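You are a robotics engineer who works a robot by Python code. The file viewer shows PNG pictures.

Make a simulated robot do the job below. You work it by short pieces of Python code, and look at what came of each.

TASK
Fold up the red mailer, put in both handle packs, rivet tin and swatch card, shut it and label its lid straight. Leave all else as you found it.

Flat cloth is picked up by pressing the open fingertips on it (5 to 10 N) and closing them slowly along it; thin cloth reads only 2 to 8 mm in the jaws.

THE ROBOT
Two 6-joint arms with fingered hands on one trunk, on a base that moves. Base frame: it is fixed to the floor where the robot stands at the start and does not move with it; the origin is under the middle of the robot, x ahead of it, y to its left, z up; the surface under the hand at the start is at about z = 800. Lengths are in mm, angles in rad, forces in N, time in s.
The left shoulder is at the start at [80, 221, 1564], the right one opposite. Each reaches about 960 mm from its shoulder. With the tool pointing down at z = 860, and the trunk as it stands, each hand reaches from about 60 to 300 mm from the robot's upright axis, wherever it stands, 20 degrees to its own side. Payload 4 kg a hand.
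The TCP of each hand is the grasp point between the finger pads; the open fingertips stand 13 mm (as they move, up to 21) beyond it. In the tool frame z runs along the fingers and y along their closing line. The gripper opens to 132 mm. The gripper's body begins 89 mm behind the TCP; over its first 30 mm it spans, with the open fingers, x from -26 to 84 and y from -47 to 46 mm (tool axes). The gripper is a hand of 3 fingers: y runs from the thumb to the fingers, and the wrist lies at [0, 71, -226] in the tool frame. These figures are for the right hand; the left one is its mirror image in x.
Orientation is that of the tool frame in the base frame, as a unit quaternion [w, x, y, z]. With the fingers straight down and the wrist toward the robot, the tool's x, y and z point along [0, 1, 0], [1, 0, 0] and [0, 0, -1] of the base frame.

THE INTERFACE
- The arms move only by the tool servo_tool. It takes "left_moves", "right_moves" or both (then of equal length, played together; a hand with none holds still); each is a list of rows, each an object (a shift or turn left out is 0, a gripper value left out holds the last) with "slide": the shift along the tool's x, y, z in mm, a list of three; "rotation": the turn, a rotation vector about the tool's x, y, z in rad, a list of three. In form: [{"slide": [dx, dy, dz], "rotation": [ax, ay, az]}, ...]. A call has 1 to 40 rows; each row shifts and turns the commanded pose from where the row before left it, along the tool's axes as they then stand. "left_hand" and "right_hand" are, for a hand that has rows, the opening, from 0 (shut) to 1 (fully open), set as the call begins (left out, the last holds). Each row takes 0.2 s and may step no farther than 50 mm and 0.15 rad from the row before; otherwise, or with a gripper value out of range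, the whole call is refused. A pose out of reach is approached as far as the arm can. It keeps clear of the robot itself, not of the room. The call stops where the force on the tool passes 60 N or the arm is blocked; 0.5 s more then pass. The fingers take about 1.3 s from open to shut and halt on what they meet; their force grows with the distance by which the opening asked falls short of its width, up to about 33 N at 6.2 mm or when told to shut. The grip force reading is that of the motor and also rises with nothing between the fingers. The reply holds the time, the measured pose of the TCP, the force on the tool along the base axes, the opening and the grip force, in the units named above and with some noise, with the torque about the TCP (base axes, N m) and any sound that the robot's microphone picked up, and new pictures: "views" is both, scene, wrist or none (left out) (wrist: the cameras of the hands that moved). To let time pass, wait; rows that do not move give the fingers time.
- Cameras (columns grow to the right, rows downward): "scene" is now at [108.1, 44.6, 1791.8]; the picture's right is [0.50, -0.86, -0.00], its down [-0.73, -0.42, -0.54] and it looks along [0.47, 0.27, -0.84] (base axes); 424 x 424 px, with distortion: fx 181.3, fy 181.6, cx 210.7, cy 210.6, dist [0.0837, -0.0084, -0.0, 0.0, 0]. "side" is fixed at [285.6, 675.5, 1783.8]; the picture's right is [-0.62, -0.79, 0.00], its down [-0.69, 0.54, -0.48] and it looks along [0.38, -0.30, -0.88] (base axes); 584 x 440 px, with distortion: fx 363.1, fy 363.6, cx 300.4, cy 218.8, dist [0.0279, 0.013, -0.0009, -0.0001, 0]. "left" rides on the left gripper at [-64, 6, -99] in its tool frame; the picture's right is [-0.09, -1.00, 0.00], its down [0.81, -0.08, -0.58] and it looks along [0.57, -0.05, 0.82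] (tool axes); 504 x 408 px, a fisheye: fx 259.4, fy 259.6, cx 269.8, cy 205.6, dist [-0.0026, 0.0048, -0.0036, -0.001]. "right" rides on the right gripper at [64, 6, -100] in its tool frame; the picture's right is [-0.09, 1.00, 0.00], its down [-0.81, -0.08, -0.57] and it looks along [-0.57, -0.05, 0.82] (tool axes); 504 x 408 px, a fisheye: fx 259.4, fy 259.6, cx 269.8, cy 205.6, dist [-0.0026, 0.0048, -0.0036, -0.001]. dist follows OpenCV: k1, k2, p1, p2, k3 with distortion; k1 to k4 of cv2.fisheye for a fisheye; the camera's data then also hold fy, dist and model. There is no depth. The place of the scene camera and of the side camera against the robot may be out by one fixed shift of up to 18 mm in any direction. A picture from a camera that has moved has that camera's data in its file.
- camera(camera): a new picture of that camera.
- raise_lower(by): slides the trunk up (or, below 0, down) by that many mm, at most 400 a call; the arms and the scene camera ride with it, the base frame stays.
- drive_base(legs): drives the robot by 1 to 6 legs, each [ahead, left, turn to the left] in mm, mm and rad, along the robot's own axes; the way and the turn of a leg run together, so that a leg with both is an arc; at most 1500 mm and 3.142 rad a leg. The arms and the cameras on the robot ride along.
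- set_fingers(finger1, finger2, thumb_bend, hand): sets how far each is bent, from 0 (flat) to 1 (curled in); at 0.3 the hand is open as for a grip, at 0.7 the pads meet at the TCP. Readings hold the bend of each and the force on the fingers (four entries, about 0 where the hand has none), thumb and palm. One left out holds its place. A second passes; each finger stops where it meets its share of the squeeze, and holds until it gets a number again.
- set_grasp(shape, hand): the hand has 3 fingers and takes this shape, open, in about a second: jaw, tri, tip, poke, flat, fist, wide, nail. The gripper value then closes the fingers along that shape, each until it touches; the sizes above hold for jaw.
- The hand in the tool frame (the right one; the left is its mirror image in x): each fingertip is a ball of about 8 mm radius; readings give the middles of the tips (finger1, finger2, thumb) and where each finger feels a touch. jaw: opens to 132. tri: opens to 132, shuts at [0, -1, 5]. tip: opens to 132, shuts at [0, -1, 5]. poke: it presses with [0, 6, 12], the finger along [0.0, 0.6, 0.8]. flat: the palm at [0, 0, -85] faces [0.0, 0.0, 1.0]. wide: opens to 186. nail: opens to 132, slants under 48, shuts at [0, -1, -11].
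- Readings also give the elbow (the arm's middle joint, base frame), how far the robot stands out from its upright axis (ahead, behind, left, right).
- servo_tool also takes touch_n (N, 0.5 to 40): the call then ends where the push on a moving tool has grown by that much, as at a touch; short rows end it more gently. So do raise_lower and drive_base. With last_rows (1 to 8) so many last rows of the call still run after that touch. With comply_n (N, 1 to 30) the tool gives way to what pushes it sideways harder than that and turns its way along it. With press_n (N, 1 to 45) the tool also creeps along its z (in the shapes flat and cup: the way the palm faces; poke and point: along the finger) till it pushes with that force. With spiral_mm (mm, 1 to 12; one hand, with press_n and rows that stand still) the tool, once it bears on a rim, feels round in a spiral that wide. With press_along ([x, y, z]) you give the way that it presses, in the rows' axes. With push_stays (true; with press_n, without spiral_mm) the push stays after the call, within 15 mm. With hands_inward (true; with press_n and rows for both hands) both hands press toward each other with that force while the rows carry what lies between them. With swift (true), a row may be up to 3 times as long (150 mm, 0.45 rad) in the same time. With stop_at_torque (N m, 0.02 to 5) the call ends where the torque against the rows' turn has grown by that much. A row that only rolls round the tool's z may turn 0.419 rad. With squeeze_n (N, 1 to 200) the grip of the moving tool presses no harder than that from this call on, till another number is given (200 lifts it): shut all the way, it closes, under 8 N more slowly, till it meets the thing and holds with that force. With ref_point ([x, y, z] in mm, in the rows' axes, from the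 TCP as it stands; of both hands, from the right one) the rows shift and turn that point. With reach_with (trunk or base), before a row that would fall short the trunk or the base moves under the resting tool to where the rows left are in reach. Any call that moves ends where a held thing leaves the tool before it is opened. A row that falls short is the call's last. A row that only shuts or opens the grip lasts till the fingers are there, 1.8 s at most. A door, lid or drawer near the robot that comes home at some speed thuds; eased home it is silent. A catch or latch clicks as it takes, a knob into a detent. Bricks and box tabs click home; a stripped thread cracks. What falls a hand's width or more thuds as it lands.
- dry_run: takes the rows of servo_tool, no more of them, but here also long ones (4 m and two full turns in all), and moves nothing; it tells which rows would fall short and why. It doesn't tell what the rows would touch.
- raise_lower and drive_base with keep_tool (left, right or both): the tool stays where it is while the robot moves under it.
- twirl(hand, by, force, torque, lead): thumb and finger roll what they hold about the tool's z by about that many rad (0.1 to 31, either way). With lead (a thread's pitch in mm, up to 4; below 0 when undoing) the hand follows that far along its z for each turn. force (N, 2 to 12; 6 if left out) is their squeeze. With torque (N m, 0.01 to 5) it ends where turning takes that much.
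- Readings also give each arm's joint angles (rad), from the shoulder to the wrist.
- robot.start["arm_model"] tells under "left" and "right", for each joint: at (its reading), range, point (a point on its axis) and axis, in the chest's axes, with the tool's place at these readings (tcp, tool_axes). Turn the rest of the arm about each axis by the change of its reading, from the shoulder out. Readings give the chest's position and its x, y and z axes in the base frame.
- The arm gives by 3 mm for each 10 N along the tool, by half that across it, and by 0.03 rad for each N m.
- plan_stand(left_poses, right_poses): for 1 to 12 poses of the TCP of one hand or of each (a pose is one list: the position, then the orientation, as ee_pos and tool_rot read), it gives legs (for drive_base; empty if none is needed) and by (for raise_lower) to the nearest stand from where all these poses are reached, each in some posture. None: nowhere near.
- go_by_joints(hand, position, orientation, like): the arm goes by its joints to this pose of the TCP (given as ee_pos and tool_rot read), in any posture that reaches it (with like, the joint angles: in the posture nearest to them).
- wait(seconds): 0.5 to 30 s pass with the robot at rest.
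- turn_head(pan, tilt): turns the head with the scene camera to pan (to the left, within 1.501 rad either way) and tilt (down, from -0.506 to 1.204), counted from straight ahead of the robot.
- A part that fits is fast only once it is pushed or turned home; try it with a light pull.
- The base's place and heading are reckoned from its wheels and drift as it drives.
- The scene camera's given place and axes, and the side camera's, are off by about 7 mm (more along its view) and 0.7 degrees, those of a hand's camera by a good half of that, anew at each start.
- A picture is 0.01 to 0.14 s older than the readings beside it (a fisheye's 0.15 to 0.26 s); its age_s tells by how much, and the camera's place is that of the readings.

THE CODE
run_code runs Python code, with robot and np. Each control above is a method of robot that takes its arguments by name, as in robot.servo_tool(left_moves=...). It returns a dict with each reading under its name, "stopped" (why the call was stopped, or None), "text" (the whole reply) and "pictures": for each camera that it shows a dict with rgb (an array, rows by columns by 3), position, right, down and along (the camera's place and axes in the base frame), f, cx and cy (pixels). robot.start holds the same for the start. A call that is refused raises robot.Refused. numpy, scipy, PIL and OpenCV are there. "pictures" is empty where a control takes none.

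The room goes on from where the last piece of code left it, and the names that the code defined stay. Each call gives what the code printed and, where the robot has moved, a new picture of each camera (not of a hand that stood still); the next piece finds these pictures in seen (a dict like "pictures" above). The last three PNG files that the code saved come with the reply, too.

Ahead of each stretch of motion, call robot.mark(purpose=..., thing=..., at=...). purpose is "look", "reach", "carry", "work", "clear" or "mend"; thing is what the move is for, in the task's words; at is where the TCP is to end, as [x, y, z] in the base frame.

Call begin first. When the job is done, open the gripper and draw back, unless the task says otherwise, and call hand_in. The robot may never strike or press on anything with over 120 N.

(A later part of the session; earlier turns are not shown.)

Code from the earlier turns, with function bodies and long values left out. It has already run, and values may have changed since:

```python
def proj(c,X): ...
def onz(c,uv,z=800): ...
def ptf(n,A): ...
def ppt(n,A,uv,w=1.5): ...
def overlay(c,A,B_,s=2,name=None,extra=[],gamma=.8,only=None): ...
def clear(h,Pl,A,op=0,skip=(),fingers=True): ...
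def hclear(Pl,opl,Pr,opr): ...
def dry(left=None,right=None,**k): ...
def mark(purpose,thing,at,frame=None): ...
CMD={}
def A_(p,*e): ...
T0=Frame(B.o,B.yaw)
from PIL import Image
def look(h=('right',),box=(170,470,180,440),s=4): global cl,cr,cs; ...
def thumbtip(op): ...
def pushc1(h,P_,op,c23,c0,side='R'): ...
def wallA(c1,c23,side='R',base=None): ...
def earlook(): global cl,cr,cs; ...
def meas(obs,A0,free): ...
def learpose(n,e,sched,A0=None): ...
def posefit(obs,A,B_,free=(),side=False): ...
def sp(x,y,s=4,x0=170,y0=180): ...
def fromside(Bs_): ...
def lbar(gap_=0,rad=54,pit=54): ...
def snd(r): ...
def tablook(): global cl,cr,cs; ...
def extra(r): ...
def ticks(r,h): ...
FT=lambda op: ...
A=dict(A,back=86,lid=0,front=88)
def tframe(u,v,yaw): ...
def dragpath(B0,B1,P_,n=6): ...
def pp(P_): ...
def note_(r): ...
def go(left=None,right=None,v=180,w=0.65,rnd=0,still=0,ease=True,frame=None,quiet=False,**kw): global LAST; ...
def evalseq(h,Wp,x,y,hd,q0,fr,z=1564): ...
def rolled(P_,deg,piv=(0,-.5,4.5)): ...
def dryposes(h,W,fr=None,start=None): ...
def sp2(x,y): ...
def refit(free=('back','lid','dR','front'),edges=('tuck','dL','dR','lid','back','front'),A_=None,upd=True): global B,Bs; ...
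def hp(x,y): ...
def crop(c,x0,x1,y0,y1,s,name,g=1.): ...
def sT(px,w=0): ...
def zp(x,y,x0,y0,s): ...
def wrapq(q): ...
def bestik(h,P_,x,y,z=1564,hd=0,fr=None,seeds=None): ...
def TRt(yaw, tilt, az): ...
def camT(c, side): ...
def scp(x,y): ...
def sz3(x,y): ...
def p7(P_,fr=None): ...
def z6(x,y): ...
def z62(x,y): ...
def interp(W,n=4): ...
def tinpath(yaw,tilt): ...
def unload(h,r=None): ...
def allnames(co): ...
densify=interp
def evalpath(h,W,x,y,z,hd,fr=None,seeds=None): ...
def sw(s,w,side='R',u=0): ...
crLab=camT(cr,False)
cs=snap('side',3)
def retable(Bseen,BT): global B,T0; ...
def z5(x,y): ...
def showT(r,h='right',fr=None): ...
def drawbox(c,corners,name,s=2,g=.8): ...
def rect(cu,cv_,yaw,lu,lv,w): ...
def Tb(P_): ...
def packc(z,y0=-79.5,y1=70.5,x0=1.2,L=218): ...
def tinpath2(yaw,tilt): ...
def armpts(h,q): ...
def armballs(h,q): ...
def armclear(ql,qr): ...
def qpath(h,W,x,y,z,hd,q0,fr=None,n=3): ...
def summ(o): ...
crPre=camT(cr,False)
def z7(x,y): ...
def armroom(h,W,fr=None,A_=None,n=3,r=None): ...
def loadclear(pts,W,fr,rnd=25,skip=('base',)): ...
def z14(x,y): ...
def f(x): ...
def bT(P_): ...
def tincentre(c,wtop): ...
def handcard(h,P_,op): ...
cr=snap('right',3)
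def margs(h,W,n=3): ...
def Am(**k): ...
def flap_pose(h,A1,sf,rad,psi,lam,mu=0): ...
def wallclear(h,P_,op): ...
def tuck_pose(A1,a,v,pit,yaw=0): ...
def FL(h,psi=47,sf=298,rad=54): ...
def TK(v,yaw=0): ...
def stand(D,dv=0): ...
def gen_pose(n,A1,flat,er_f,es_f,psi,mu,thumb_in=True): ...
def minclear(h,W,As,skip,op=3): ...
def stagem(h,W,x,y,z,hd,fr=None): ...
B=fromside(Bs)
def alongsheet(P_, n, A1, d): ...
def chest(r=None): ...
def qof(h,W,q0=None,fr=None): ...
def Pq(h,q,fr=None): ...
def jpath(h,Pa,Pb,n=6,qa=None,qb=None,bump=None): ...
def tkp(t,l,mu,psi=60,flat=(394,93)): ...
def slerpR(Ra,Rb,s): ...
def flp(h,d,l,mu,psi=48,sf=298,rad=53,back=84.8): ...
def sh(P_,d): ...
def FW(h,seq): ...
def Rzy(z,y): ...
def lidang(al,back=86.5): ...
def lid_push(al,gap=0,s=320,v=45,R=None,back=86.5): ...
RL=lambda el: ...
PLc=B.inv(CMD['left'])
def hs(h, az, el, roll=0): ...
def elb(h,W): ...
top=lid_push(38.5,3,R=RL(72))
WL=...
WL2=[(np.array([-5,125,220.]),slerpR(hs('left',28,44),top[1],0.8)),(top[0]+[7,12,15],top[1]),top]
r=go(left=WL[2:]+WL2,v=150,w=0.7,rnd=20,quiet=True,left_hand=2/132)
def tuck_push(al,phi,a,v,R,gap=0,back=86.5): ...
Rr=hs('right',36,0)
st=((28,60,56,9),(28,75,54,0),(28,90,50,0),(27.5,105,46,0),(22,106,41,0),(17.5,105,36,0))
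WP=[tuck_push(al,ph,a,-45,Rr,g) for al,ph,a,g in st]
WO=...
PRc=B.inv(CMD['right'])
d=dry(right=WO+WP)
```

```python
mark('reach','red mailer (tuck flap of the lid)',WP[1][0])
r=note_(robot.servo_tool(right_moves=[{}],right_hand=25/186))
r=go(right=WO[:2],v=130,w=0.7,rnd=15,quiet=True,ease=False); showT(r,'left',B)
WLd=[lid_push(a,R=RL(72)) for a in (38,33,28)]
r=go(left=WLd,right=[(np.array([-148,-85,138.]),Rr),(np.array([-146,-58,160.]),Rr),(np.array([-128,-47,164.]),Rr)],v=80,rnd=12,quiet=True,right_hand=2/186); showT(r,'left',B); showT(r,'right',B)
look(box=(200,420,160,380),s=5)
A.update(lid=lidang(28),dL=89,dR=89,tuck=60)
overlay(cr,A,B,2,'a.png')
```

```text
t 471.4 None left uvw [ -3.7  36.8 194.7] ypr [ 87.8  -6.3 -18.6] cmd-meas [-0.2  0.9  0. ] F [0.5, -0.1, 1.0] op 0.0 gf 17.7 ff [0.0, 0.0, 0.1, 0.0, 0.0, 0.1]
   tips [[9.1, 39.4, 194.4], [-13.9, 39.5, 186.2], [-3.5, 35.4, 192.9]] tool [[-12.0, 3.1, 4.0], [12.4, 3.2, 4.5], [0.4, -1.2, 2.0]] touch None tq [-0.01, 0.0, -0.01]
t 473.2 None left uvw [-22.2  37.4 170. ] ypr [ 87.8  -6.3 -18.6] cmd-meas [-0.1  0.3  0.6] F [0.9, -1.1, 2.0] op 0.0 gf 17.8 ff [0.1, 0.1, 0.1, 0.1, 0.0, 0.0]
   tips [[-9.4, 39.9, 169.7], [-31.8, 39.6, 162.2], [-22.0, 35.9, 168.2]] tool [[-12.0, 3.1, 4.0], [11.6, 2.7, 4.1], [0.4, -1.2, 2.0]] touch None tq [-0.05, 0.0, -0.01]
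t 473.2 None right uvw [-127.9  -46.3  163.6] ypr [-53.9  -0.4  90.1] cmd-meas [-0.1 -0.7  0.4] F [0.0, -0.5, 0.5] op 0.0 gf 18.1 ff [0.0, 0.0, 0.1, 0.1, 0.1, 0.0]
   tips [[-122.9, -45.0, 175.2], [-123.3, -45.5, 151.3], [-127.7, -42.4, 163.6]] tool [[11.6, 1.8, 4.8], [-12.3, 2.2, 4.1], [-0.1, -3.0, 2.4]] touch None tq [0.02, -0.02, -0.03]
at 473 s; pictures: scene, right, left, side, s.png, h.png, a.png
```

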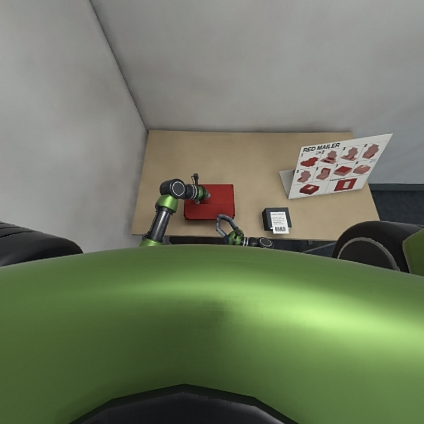

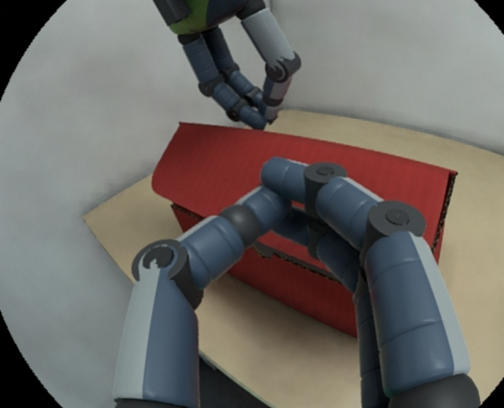

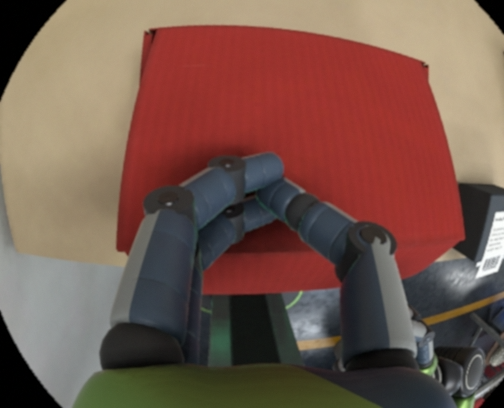

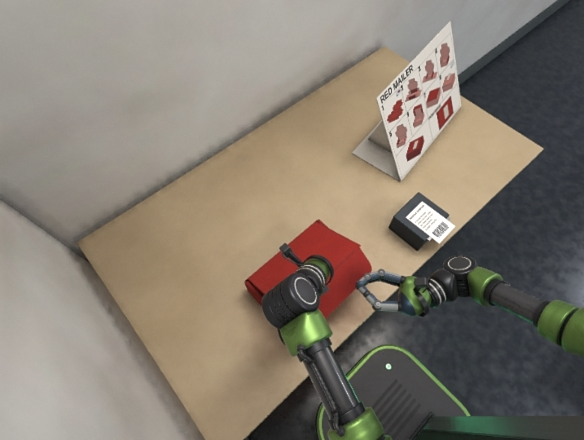

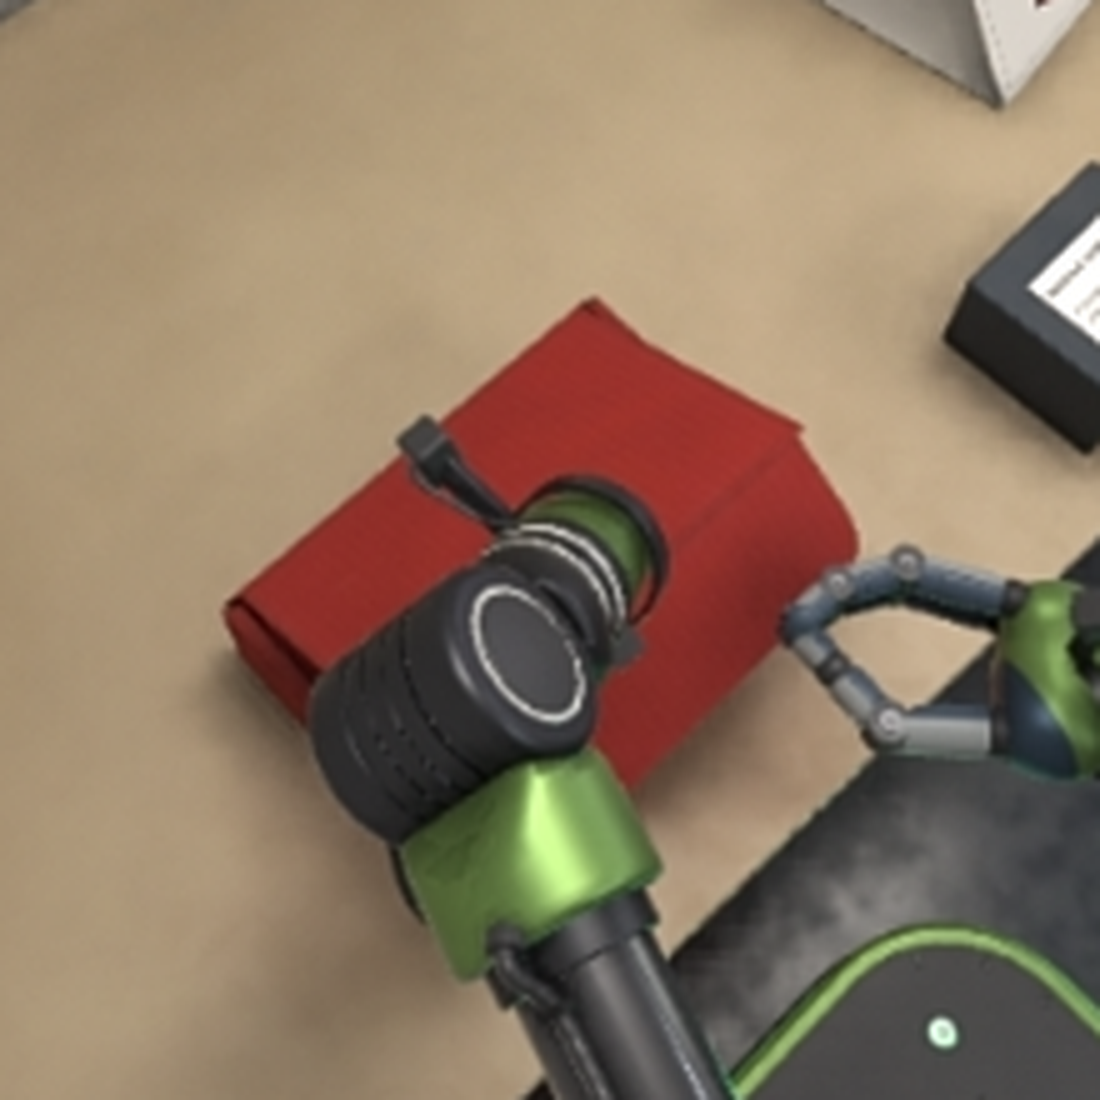

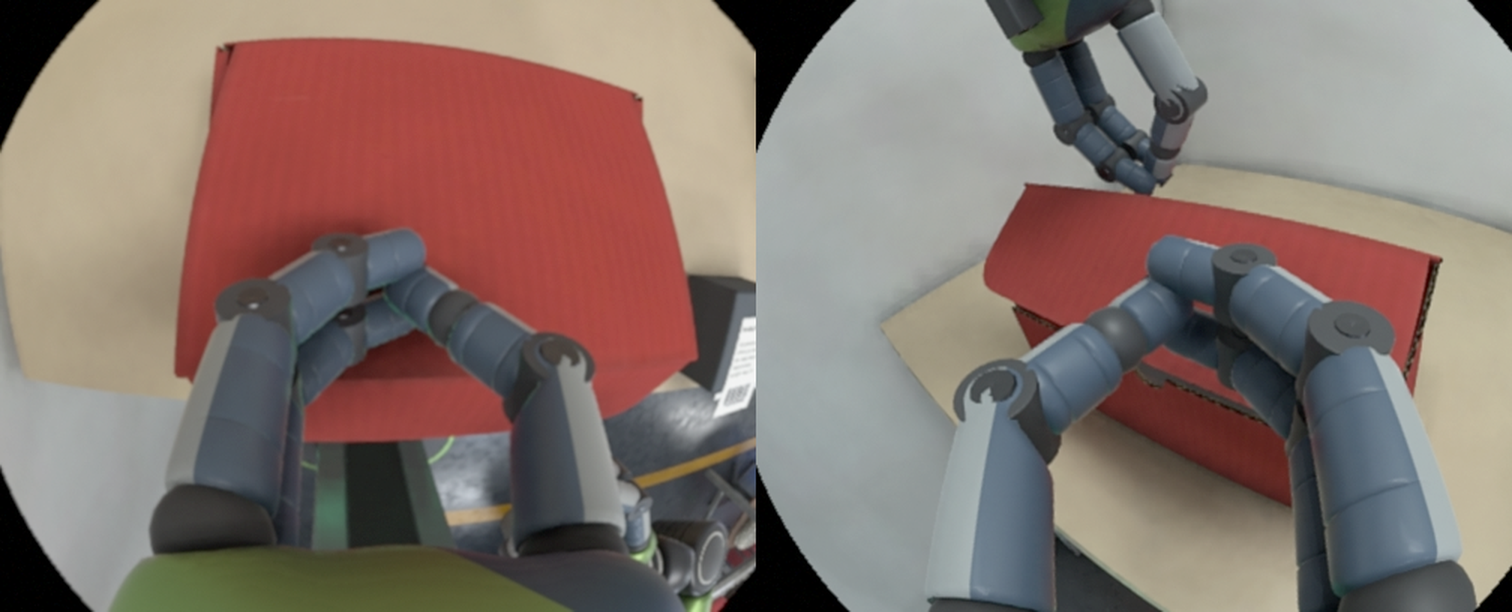

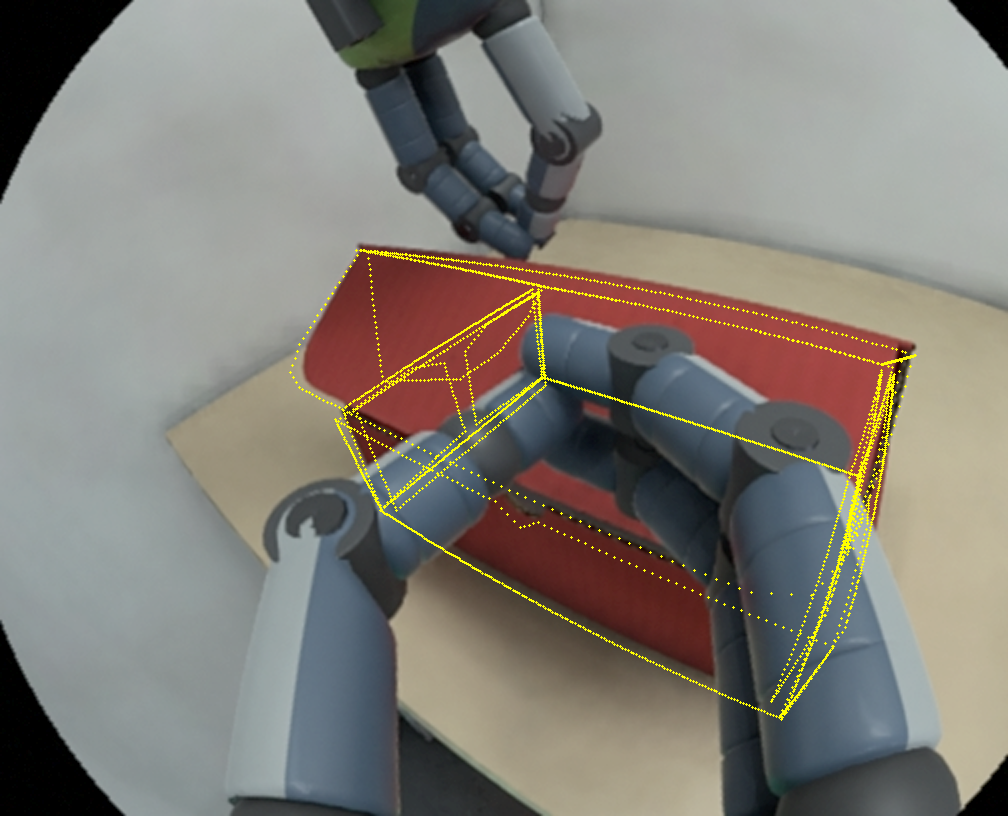

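```python
dP=np.array([3.,0,1.])
WP=[sh(tuck_push(al,ph,a,-45,Rr,g),dP) for al,ph,a,g in ((28,66,56,2),(28,78,53,0),(28,92,49,0),(28,105,46,0))]
mark('work','red mailer (tuck flap of the lid)',WP[-1][0])
r=go(right=WP,v=55,rnd=5,quiet=True); showT(r,'left',B); showT(r,'right',B)
look(box=(200,420,160,380),s=5)
A.update(tuck=105)
overlay(cr,A,B,2,'a.png')
```

```text
t 475.0 None left uvw [-21.9  37.2 170.4] ypr [ 87.8  -6.3 -18.6] cmd-meas [-0.4  0.4  0.2] F [1.0, -0.4, 0.5] op 0.0 gf 17.8 ff [0.0, 0.0, 0.0, 0.0, 0.1, 0.1]
   tips [[-9.1, 39.8, 170.1], [-31.5, 39.5, 162.6], [-21.7, 35.8, 168.6]] tool [[-12.0, 3.1, 4.0], [11.6, 2.7, 4.1], [0.4, -1.2, 2.0]] touch None tq [0.0, -0.03, 0.0]
t 475.0 None right uvw [-82.8 -45.8 135.2] ypr [-53.9  -0.3  90. ] cmd-meas [ 2.7  0.6 -1.4] F [-2.9, 0.1, -0.2] op 0.0 gf 17.7 ff [0.0, 0.0, 0.1, 0.0, 0.1, 0.1]
   tips [[-77.8, -44.5, 146.8], [-78.1, -45.3, 122.7], [-82.6, -42.0, 135.2]] tool [[11.6, 1.8, 4.8], [-12.5, 2.4, 4.1], [-0.1, -3.0, 2.4]] touch None tq [0.0, 0.01, 0.01]
at 476 s; pictures: scene, right, side, s.png, h.png, a.png
```

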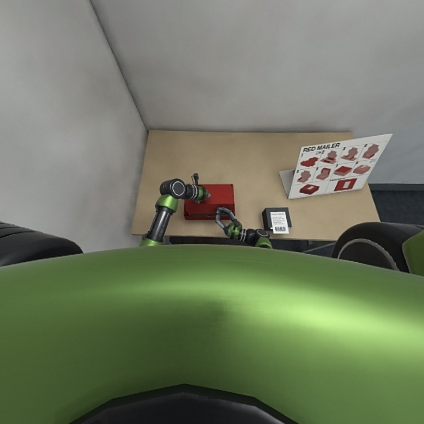

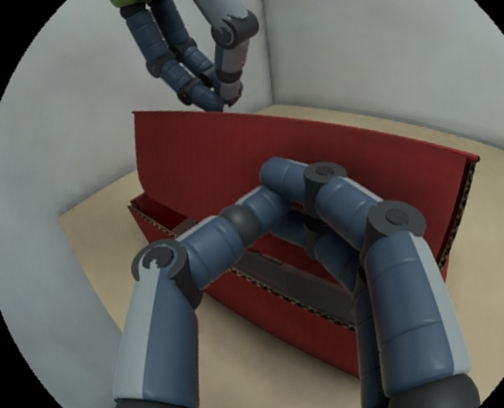

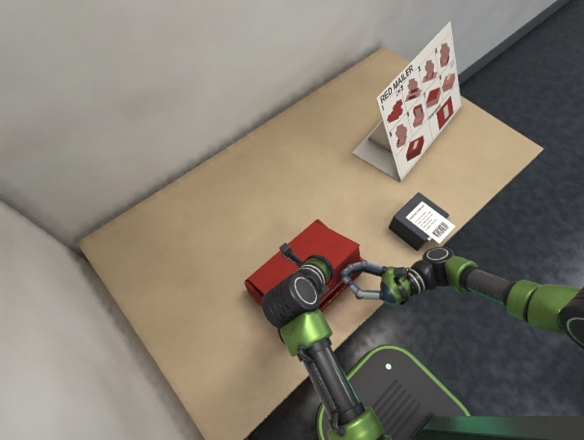

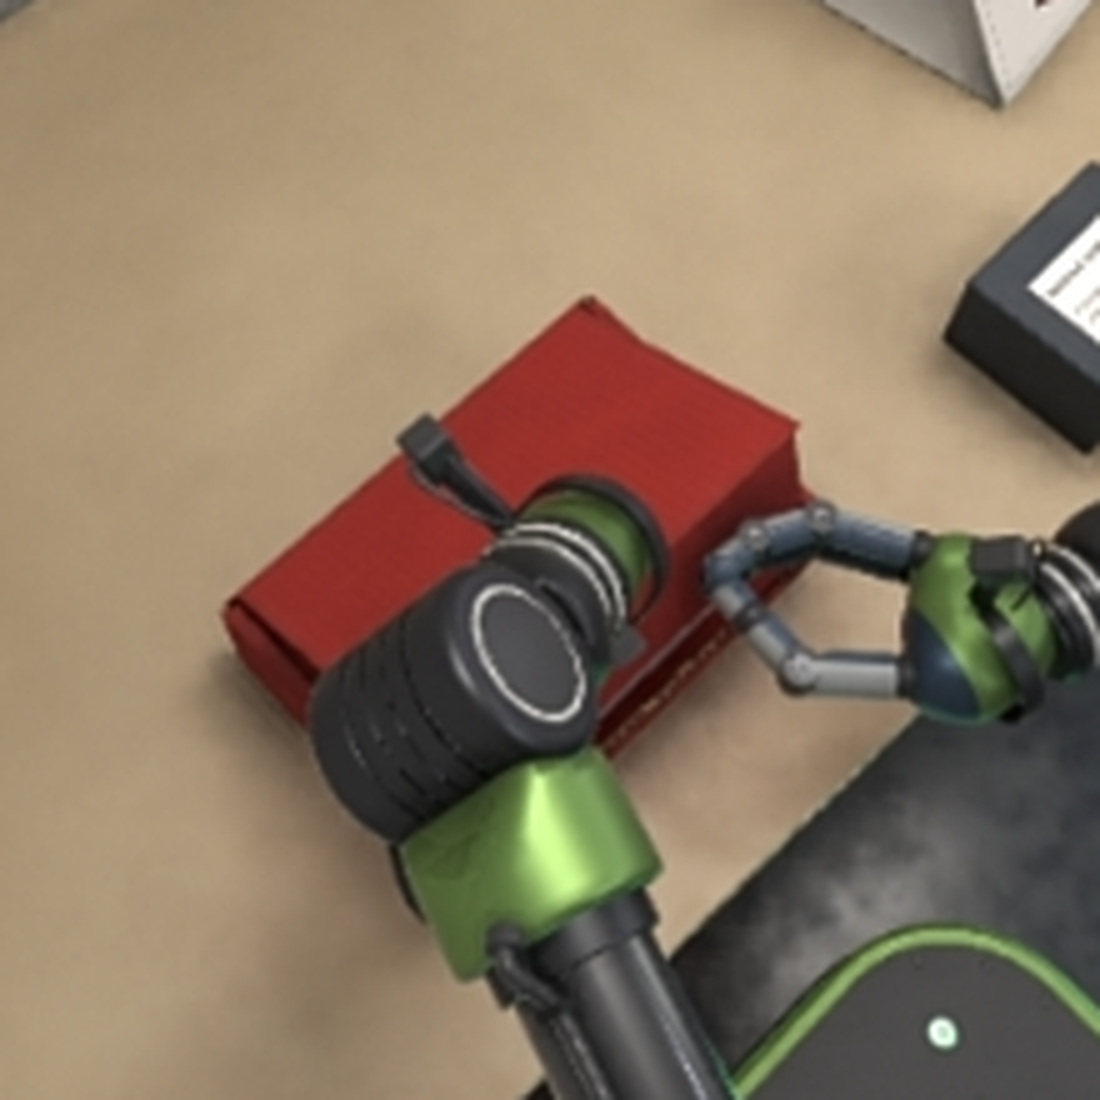

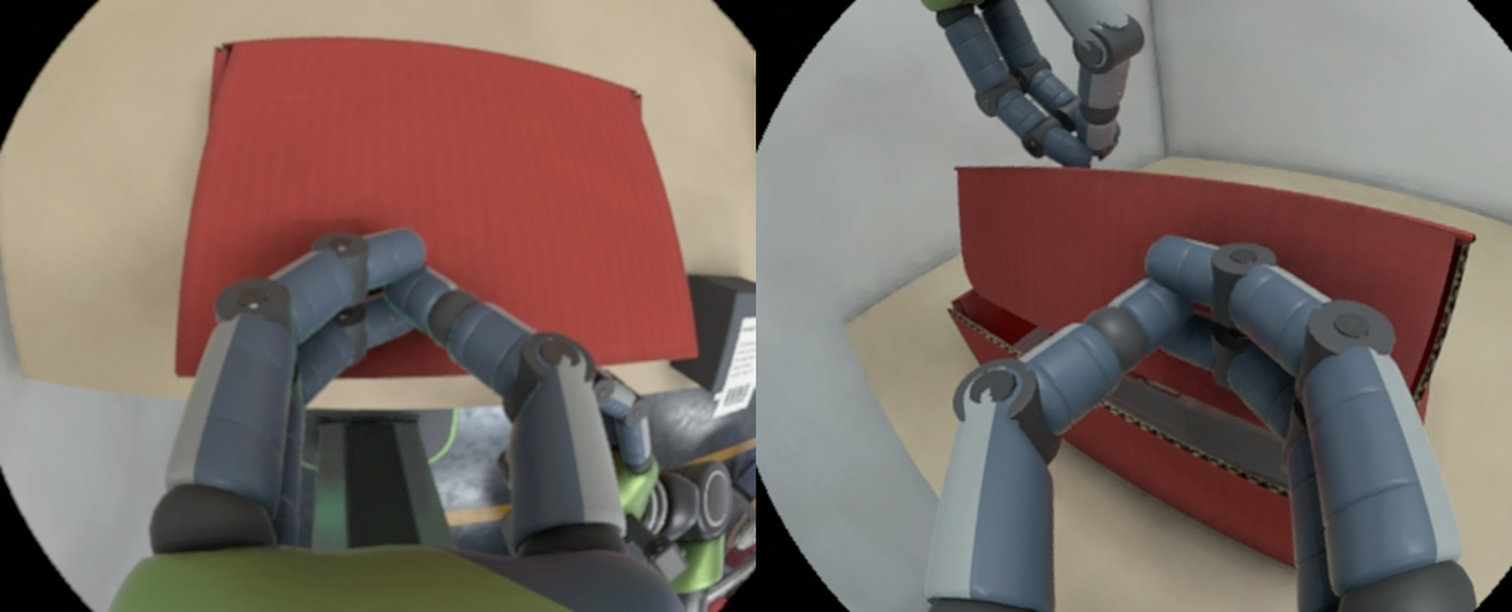

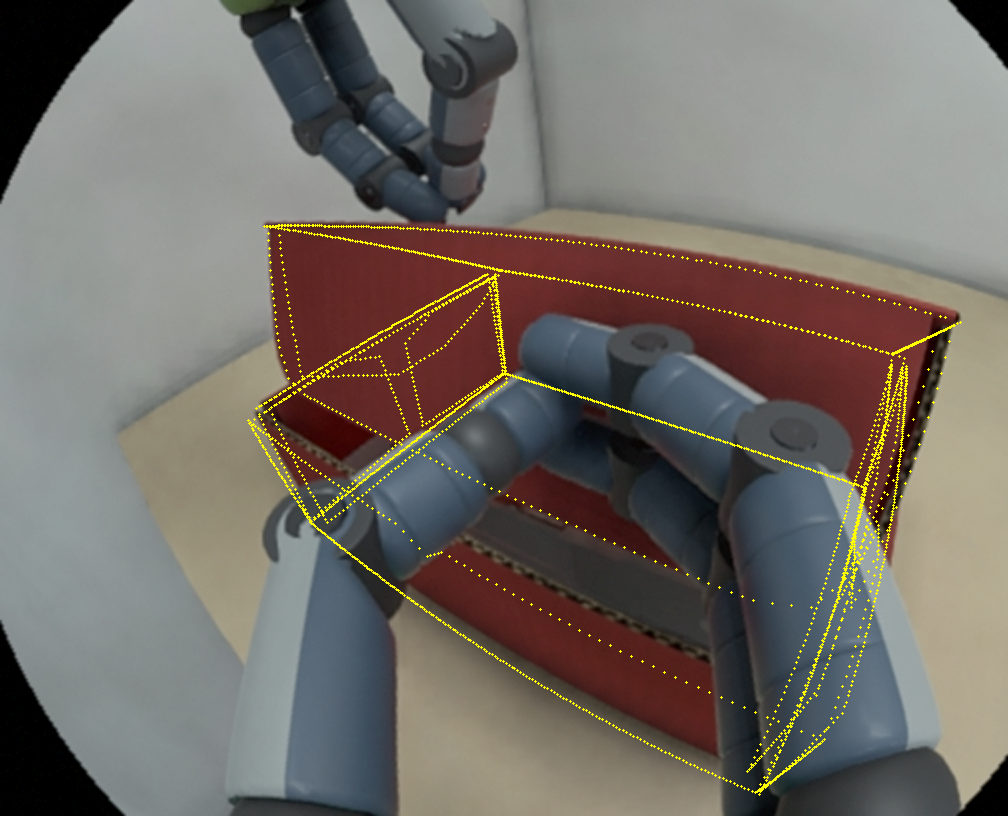

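```python
for p in ((600,602),(700,652),(300,440)): print(B.l(onz(cr,(p[0]/2-.25,p[1]/2-.25),B.o[2]+80)).round(1))
st=((24.5,105.5,44),(21,106,41),(17.5,104,37))
WP=[sh(tuck_push(al,ph,a,-45,Rr,0),dP) for al,ph,a in st]
WLd=[lid_push(al,R=RL(72)) for al,ph,a in st]
mark('work','red mailer (lid)',lid_push(0,R=RL(72))[0])
r=go(left=WLd,right=WP,v=35,quiet=True); showT(r,'left',B); showT(r,'right',B)
look(box=(200,420,160,380),s=5)
```

```text
[-86.5 -61.2  80. ]
[-87.6 -91.1  80. ]
[-89.4  84.   80. ]
t 477.7 None left uvw [-33.4  37.5 146.6] ypr [ 87.8  -6.3 -18.6] cmd-meas [-1.1  0.1 -0.4] F [3.2, 0.4, 2.2] op 0.0 gf 18.2 ff [0.0, 0.0, 0.0, 0.0, 0.0, 0.1]
   tips [[-20.6, 40.1, 146.3], [-43.0, 39.7, 138.8], [-33.2, 36.1, 144.8]] tool [[-12.0, 3.1, 4.0], [11.6, 2.7, 4.1], [0.4, -1.2, 2.0]] touch None tq [0.03, 0.01, -0.03]
t 477.7 None right uvw [-85.8 -45.7 111.2] ypr [-54.   -0.4  89.9] cmd-meas [ 1.3  0.5 -0.3] F [-1.6, -0.9, 0.0] op 0.0 gf 18.1 ff [0.1, 1.6, 0.1, 0.0, 0.1, 0.1]
   tips [[-80.7, -44.4, 122.8], [-82.3, -45.4, 98.4], [-85.6, -41.9, 111.2]] tool [[11.6, 1.8, 4.8], [-12.8, 1.9, 3.0], [-0.1, -3.0, 2.4]] touch [None, [-11.3, 23.8, -2.9], None] tq [0.04, 0.02, -0.05]
at 479 s; pictures: scene, right, left, side, s.png, h.png
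```

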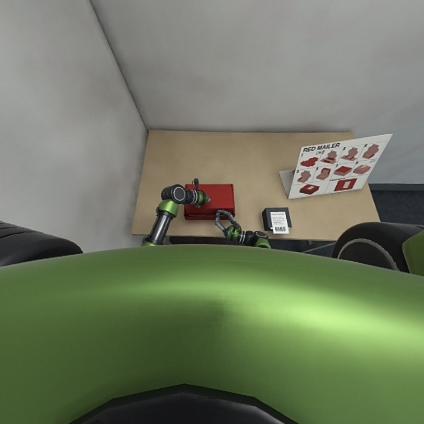

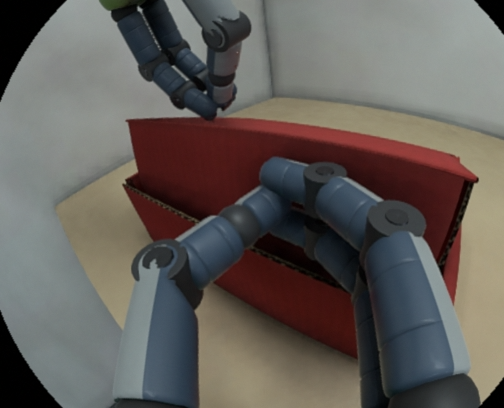

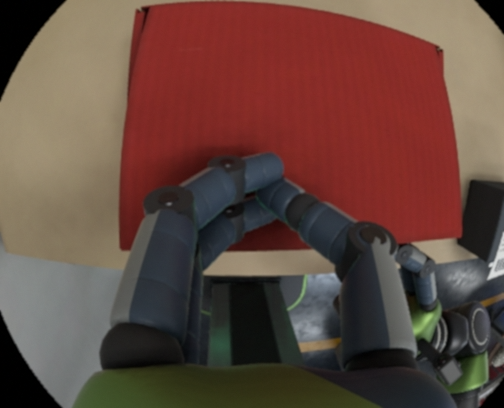

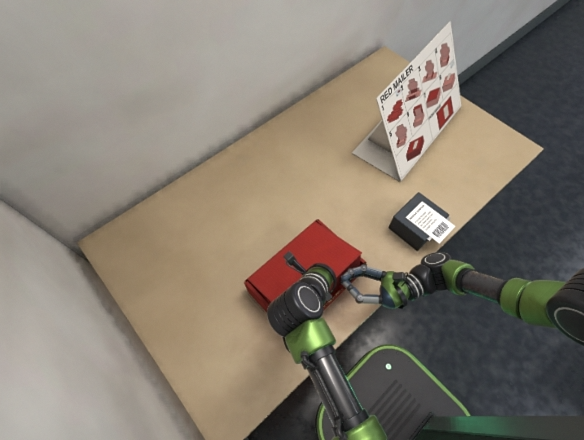

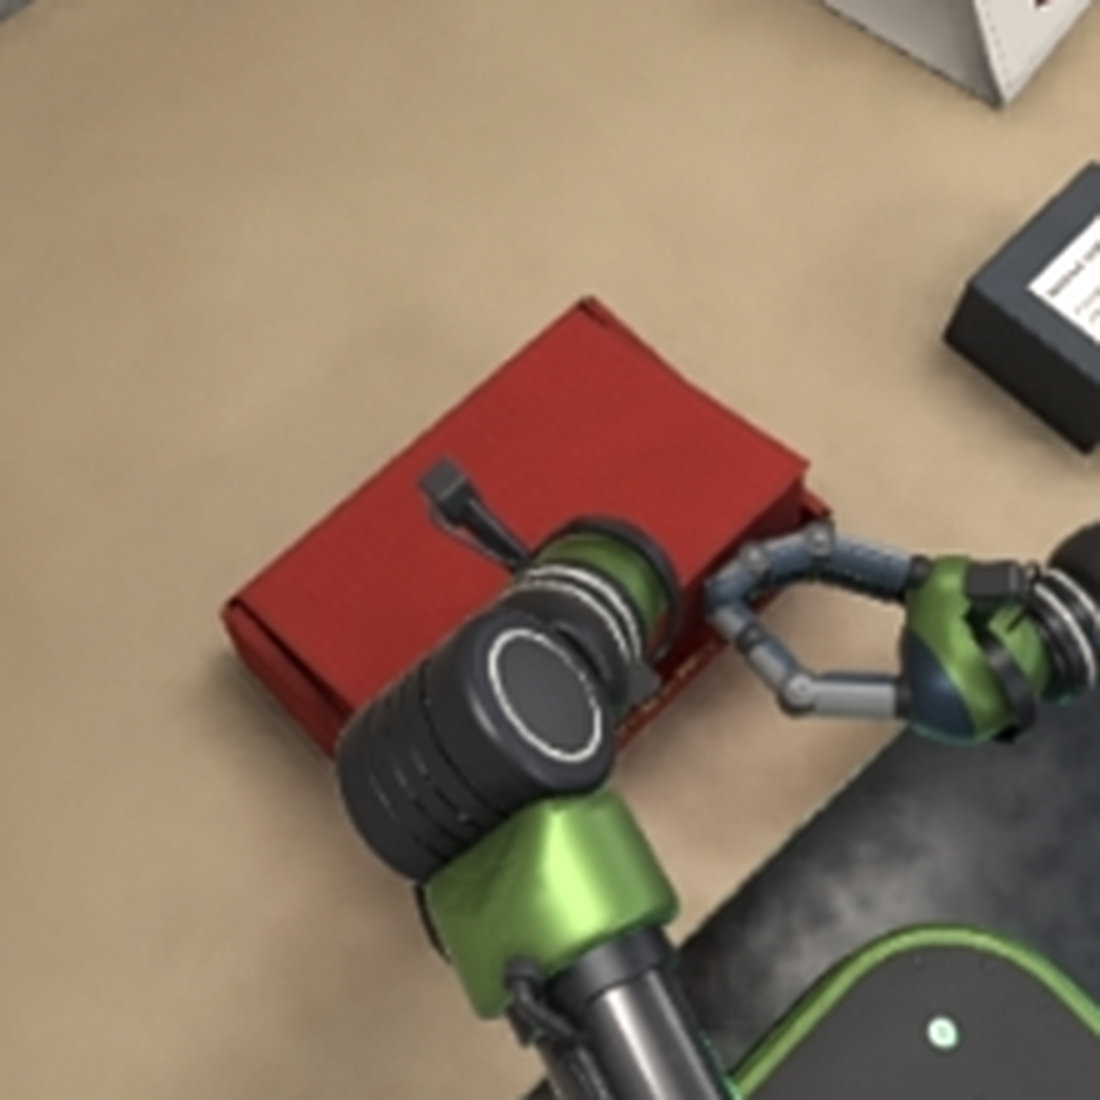

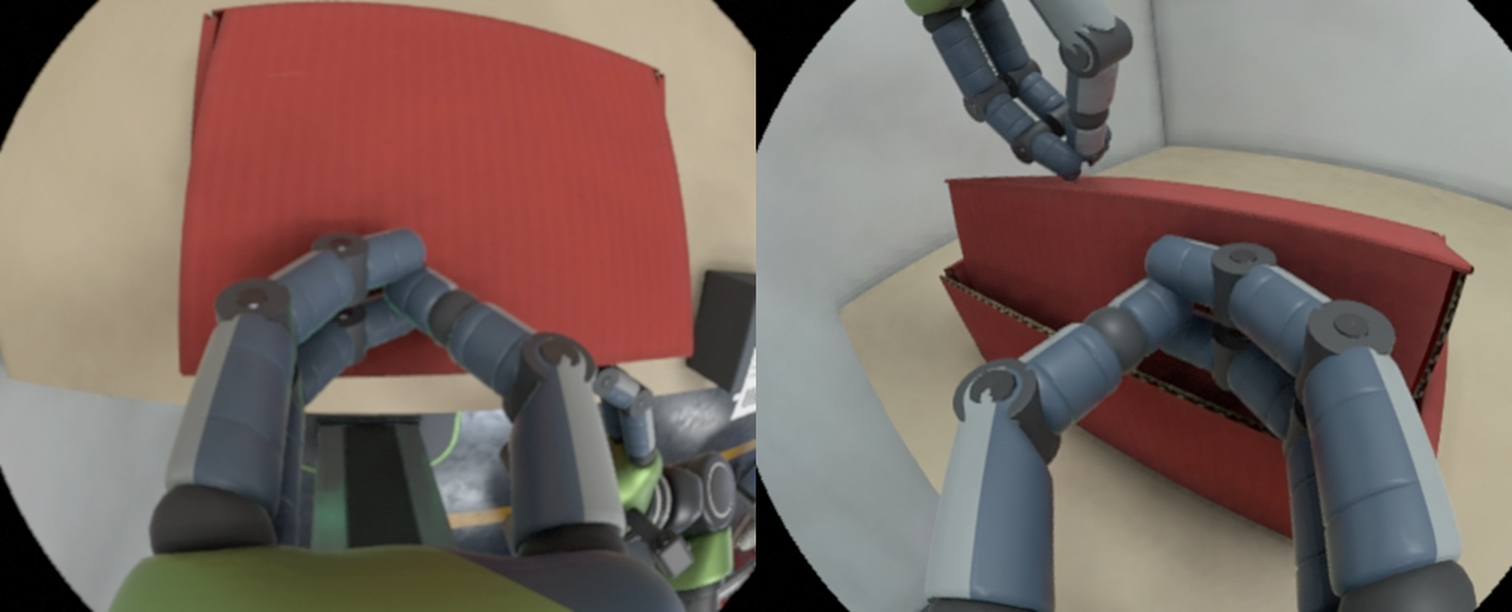

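```python
PRc=B.inv(CMD['right'])
r=go(left=[lid_push(15,R=RL(72))],right=[(PRc[0]+[-42,-22,6],PRc[1])],v=90,quiet=True); print(r['left_ft_force'])
WLd=[lid_push(al,R=RL(72)) for al in (10,5,0,-2.5)]
r=go(left=WLd,v=30,ease=False,quiet=True,touch_n=7); showT(r,'left',B)
look(box=(200,420,160,380),s=5)
```

```text
[0.4, 0.8, 2.4]
t 484.6 None left uvw [-45.3  37.4  96.2] ypr [ 87.9  -6.4 -18.5] cmd-meas [ 0.5  0.2 -0.9] F [1.0, 0.7, 3.0] op 0.0 gf 18.0 ff [0.1, 0.0, 0.0, 0.0, 0.0, 0.0]
   tips [[-32.6, 40.0, 95.9], [-54.9, 39.6, 88.4], [-45.1, 36.0, 94.4]] tool [[-12.0, 3.1, 4.0], [11.6, 2.7, 4.1], [0.4, -1.2, 2.0]] touch None tq [-0.02, 0.02, 0.01]
at 486 s; pictures: scene, right, left, side, s.png, h.png
```

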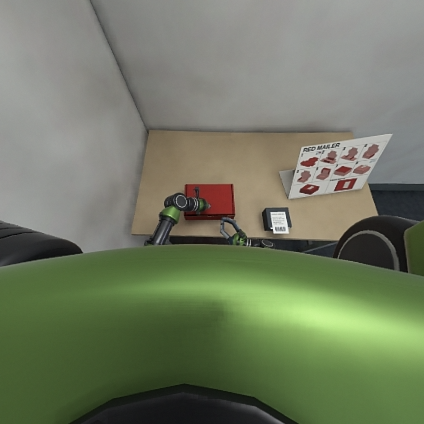

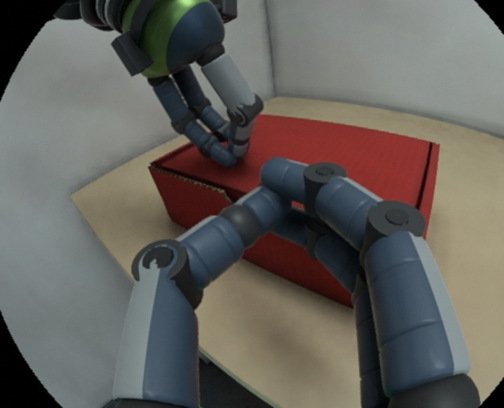

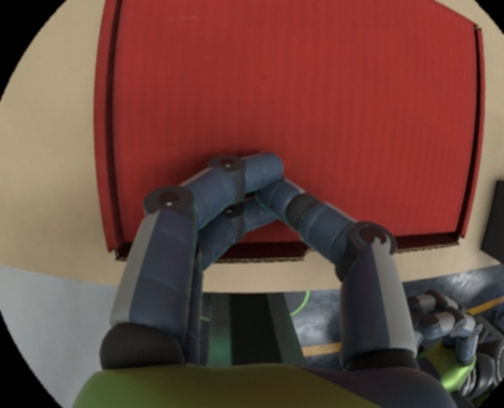

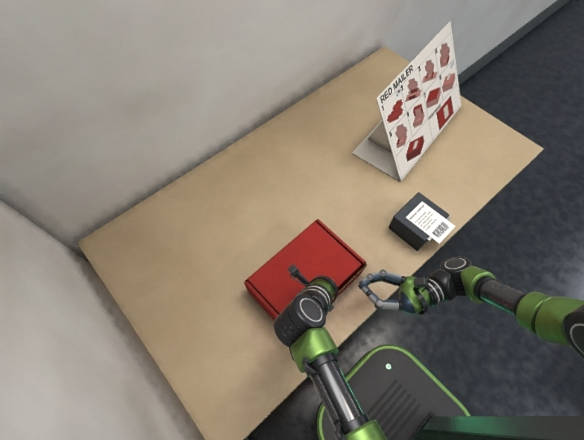

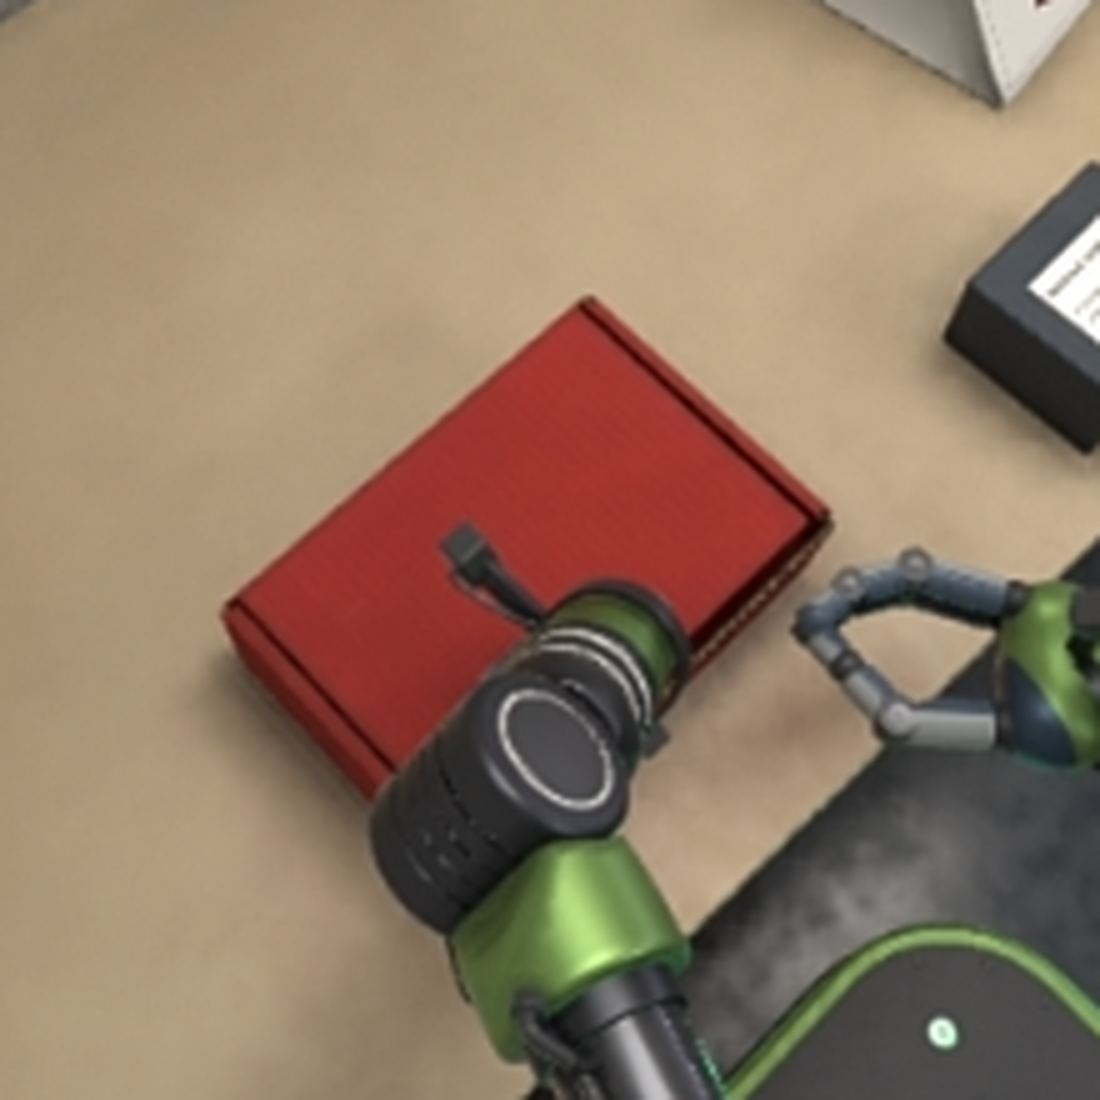

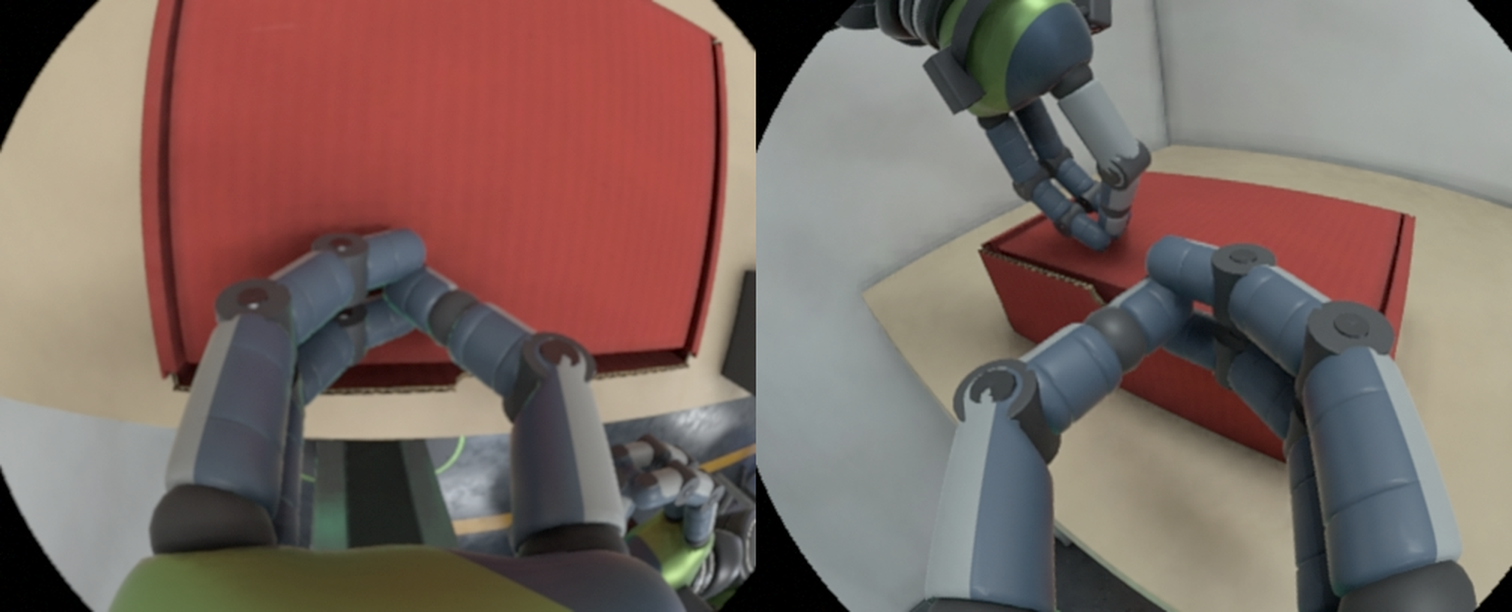

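```python
A.update(lid=lidang(-1),tuck=84)
crop(cs,385,465,185,260,14,'a.png')
LC=np.array([(-202,-367,77),(-199,-445,77),(-82,-440,77),(-85,-361,77)],float)
c=camT(cs,True); print(proj(c,LC).round(1))
for nm in ('crLab','crPre'):
    print(nm,proj(globals()[nm],LC).round(0).tolist())
Image.fromarray(np.hstack([crLab['rgb'],crPre['rgb']])).resize((2016,816),Image.LANCZOS).save('b.png')
PRc=B.inv(CMD['right']); PLc=B.inv(CMD['left'])
for pit in (62,70,78):
    g=A_((-188,-405,77),2.5,pit); pre=A_((-228,-406,84),2.5,pit)
    m1=(np.array([-200,-230,135.]),slerpR(T0.inv(CMD['right'])[1],g[1],0.45))
    W=[m1,(np.array([-232,-350,108.]),slerpR(T0.inv(CMD['right'])[1],g[1],0.85)),pre,g]
    WB=[Tb(p) for p in W]
    o=armroom('right',[PRc]+WB,B); print(pit,elb('right',[PRc]+WB),np.round(o[-1][0],2),[clear('right',p,A,30)[0] for p in WB])
    print(dry(right=WB)[:200])
```

```text
[[440.1 244.3]
 [456.9 226.6]
 [422.4 200.7]
 [405.2 217.3]]
crLab [[299.0, 113.0], [309.0, 213.0], [416.0, 169.0], [424.0, 87.0]]
crPre [[334.0, -97.0], [166.0, -86.0], [203.0, 117.0], [340.0, 101.0]]
IK ((0.3, 5), 1) box (142, 'lid') card 332 arms 75 wall 419
62 [44, 2, 8, 37, 67, 71, 75, 57, 43] [ 1.1 -0.5  0.   1.7  0.4 -1.  -1.3] [(96, 'f2m', 'disp'), (35, 'thd', 'disp'), (21, 'f2d', 'disp'), (-8, 'thd', 'disp')]
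right hand would fall short: row 4, 5, 6, 7, 8, 9, 10, 11 (row 4: the arm would meet the robot's body; short by 16.0 mm and 0.087 rad; another posture of the arm reaches the last pose; with reach_with
IK ((0.32, 5), 1) box (142, 'lid') card 332 arms 75 wall 420
70 [44, 2, 14, 54, 93, 97, 100, 80, 63] [ 1.2 -0.5  0.   1.6  0.6 -1.  -1.6] [(96, 'f2m', 'disp'), (32, 'thd', 'disp'), (24, 'f2d', 'disp'), (-8, 'thd', 'disp')]
right hand would fall short: row 4, 5, 6, 7, 8, 9, 10, 11 (row 4: the arm would meet the robot's body; short by 17.0 mm and 0.087 rad; another posture of the arm reaches the last pose; with reach_with
IK ((0.21, 0), 2) box (142, 'lid') card 332 arms 75 wall 422
78 [44, 1, 22, 73, 116, 117, 117, 99, 82] [ 1.4 -0.4  0.   1.4  0.8 -1.  -1.8] [(96, 'f2m', 'disp'), (29, 'thd', 'disp'), (23, 'thd', 'disp'), (-8, 'thd', 'disp')]
right hand would fall short: row 4, 5, 6, 7, 8, 9, 10, 11 (row 4: the arm would meet the robot's body; short by 19.0 mm and 0.105 rad; another posture of the arm reaches the last pose; with reach_with
at 488 s; pictures: scene, side, a.png
```

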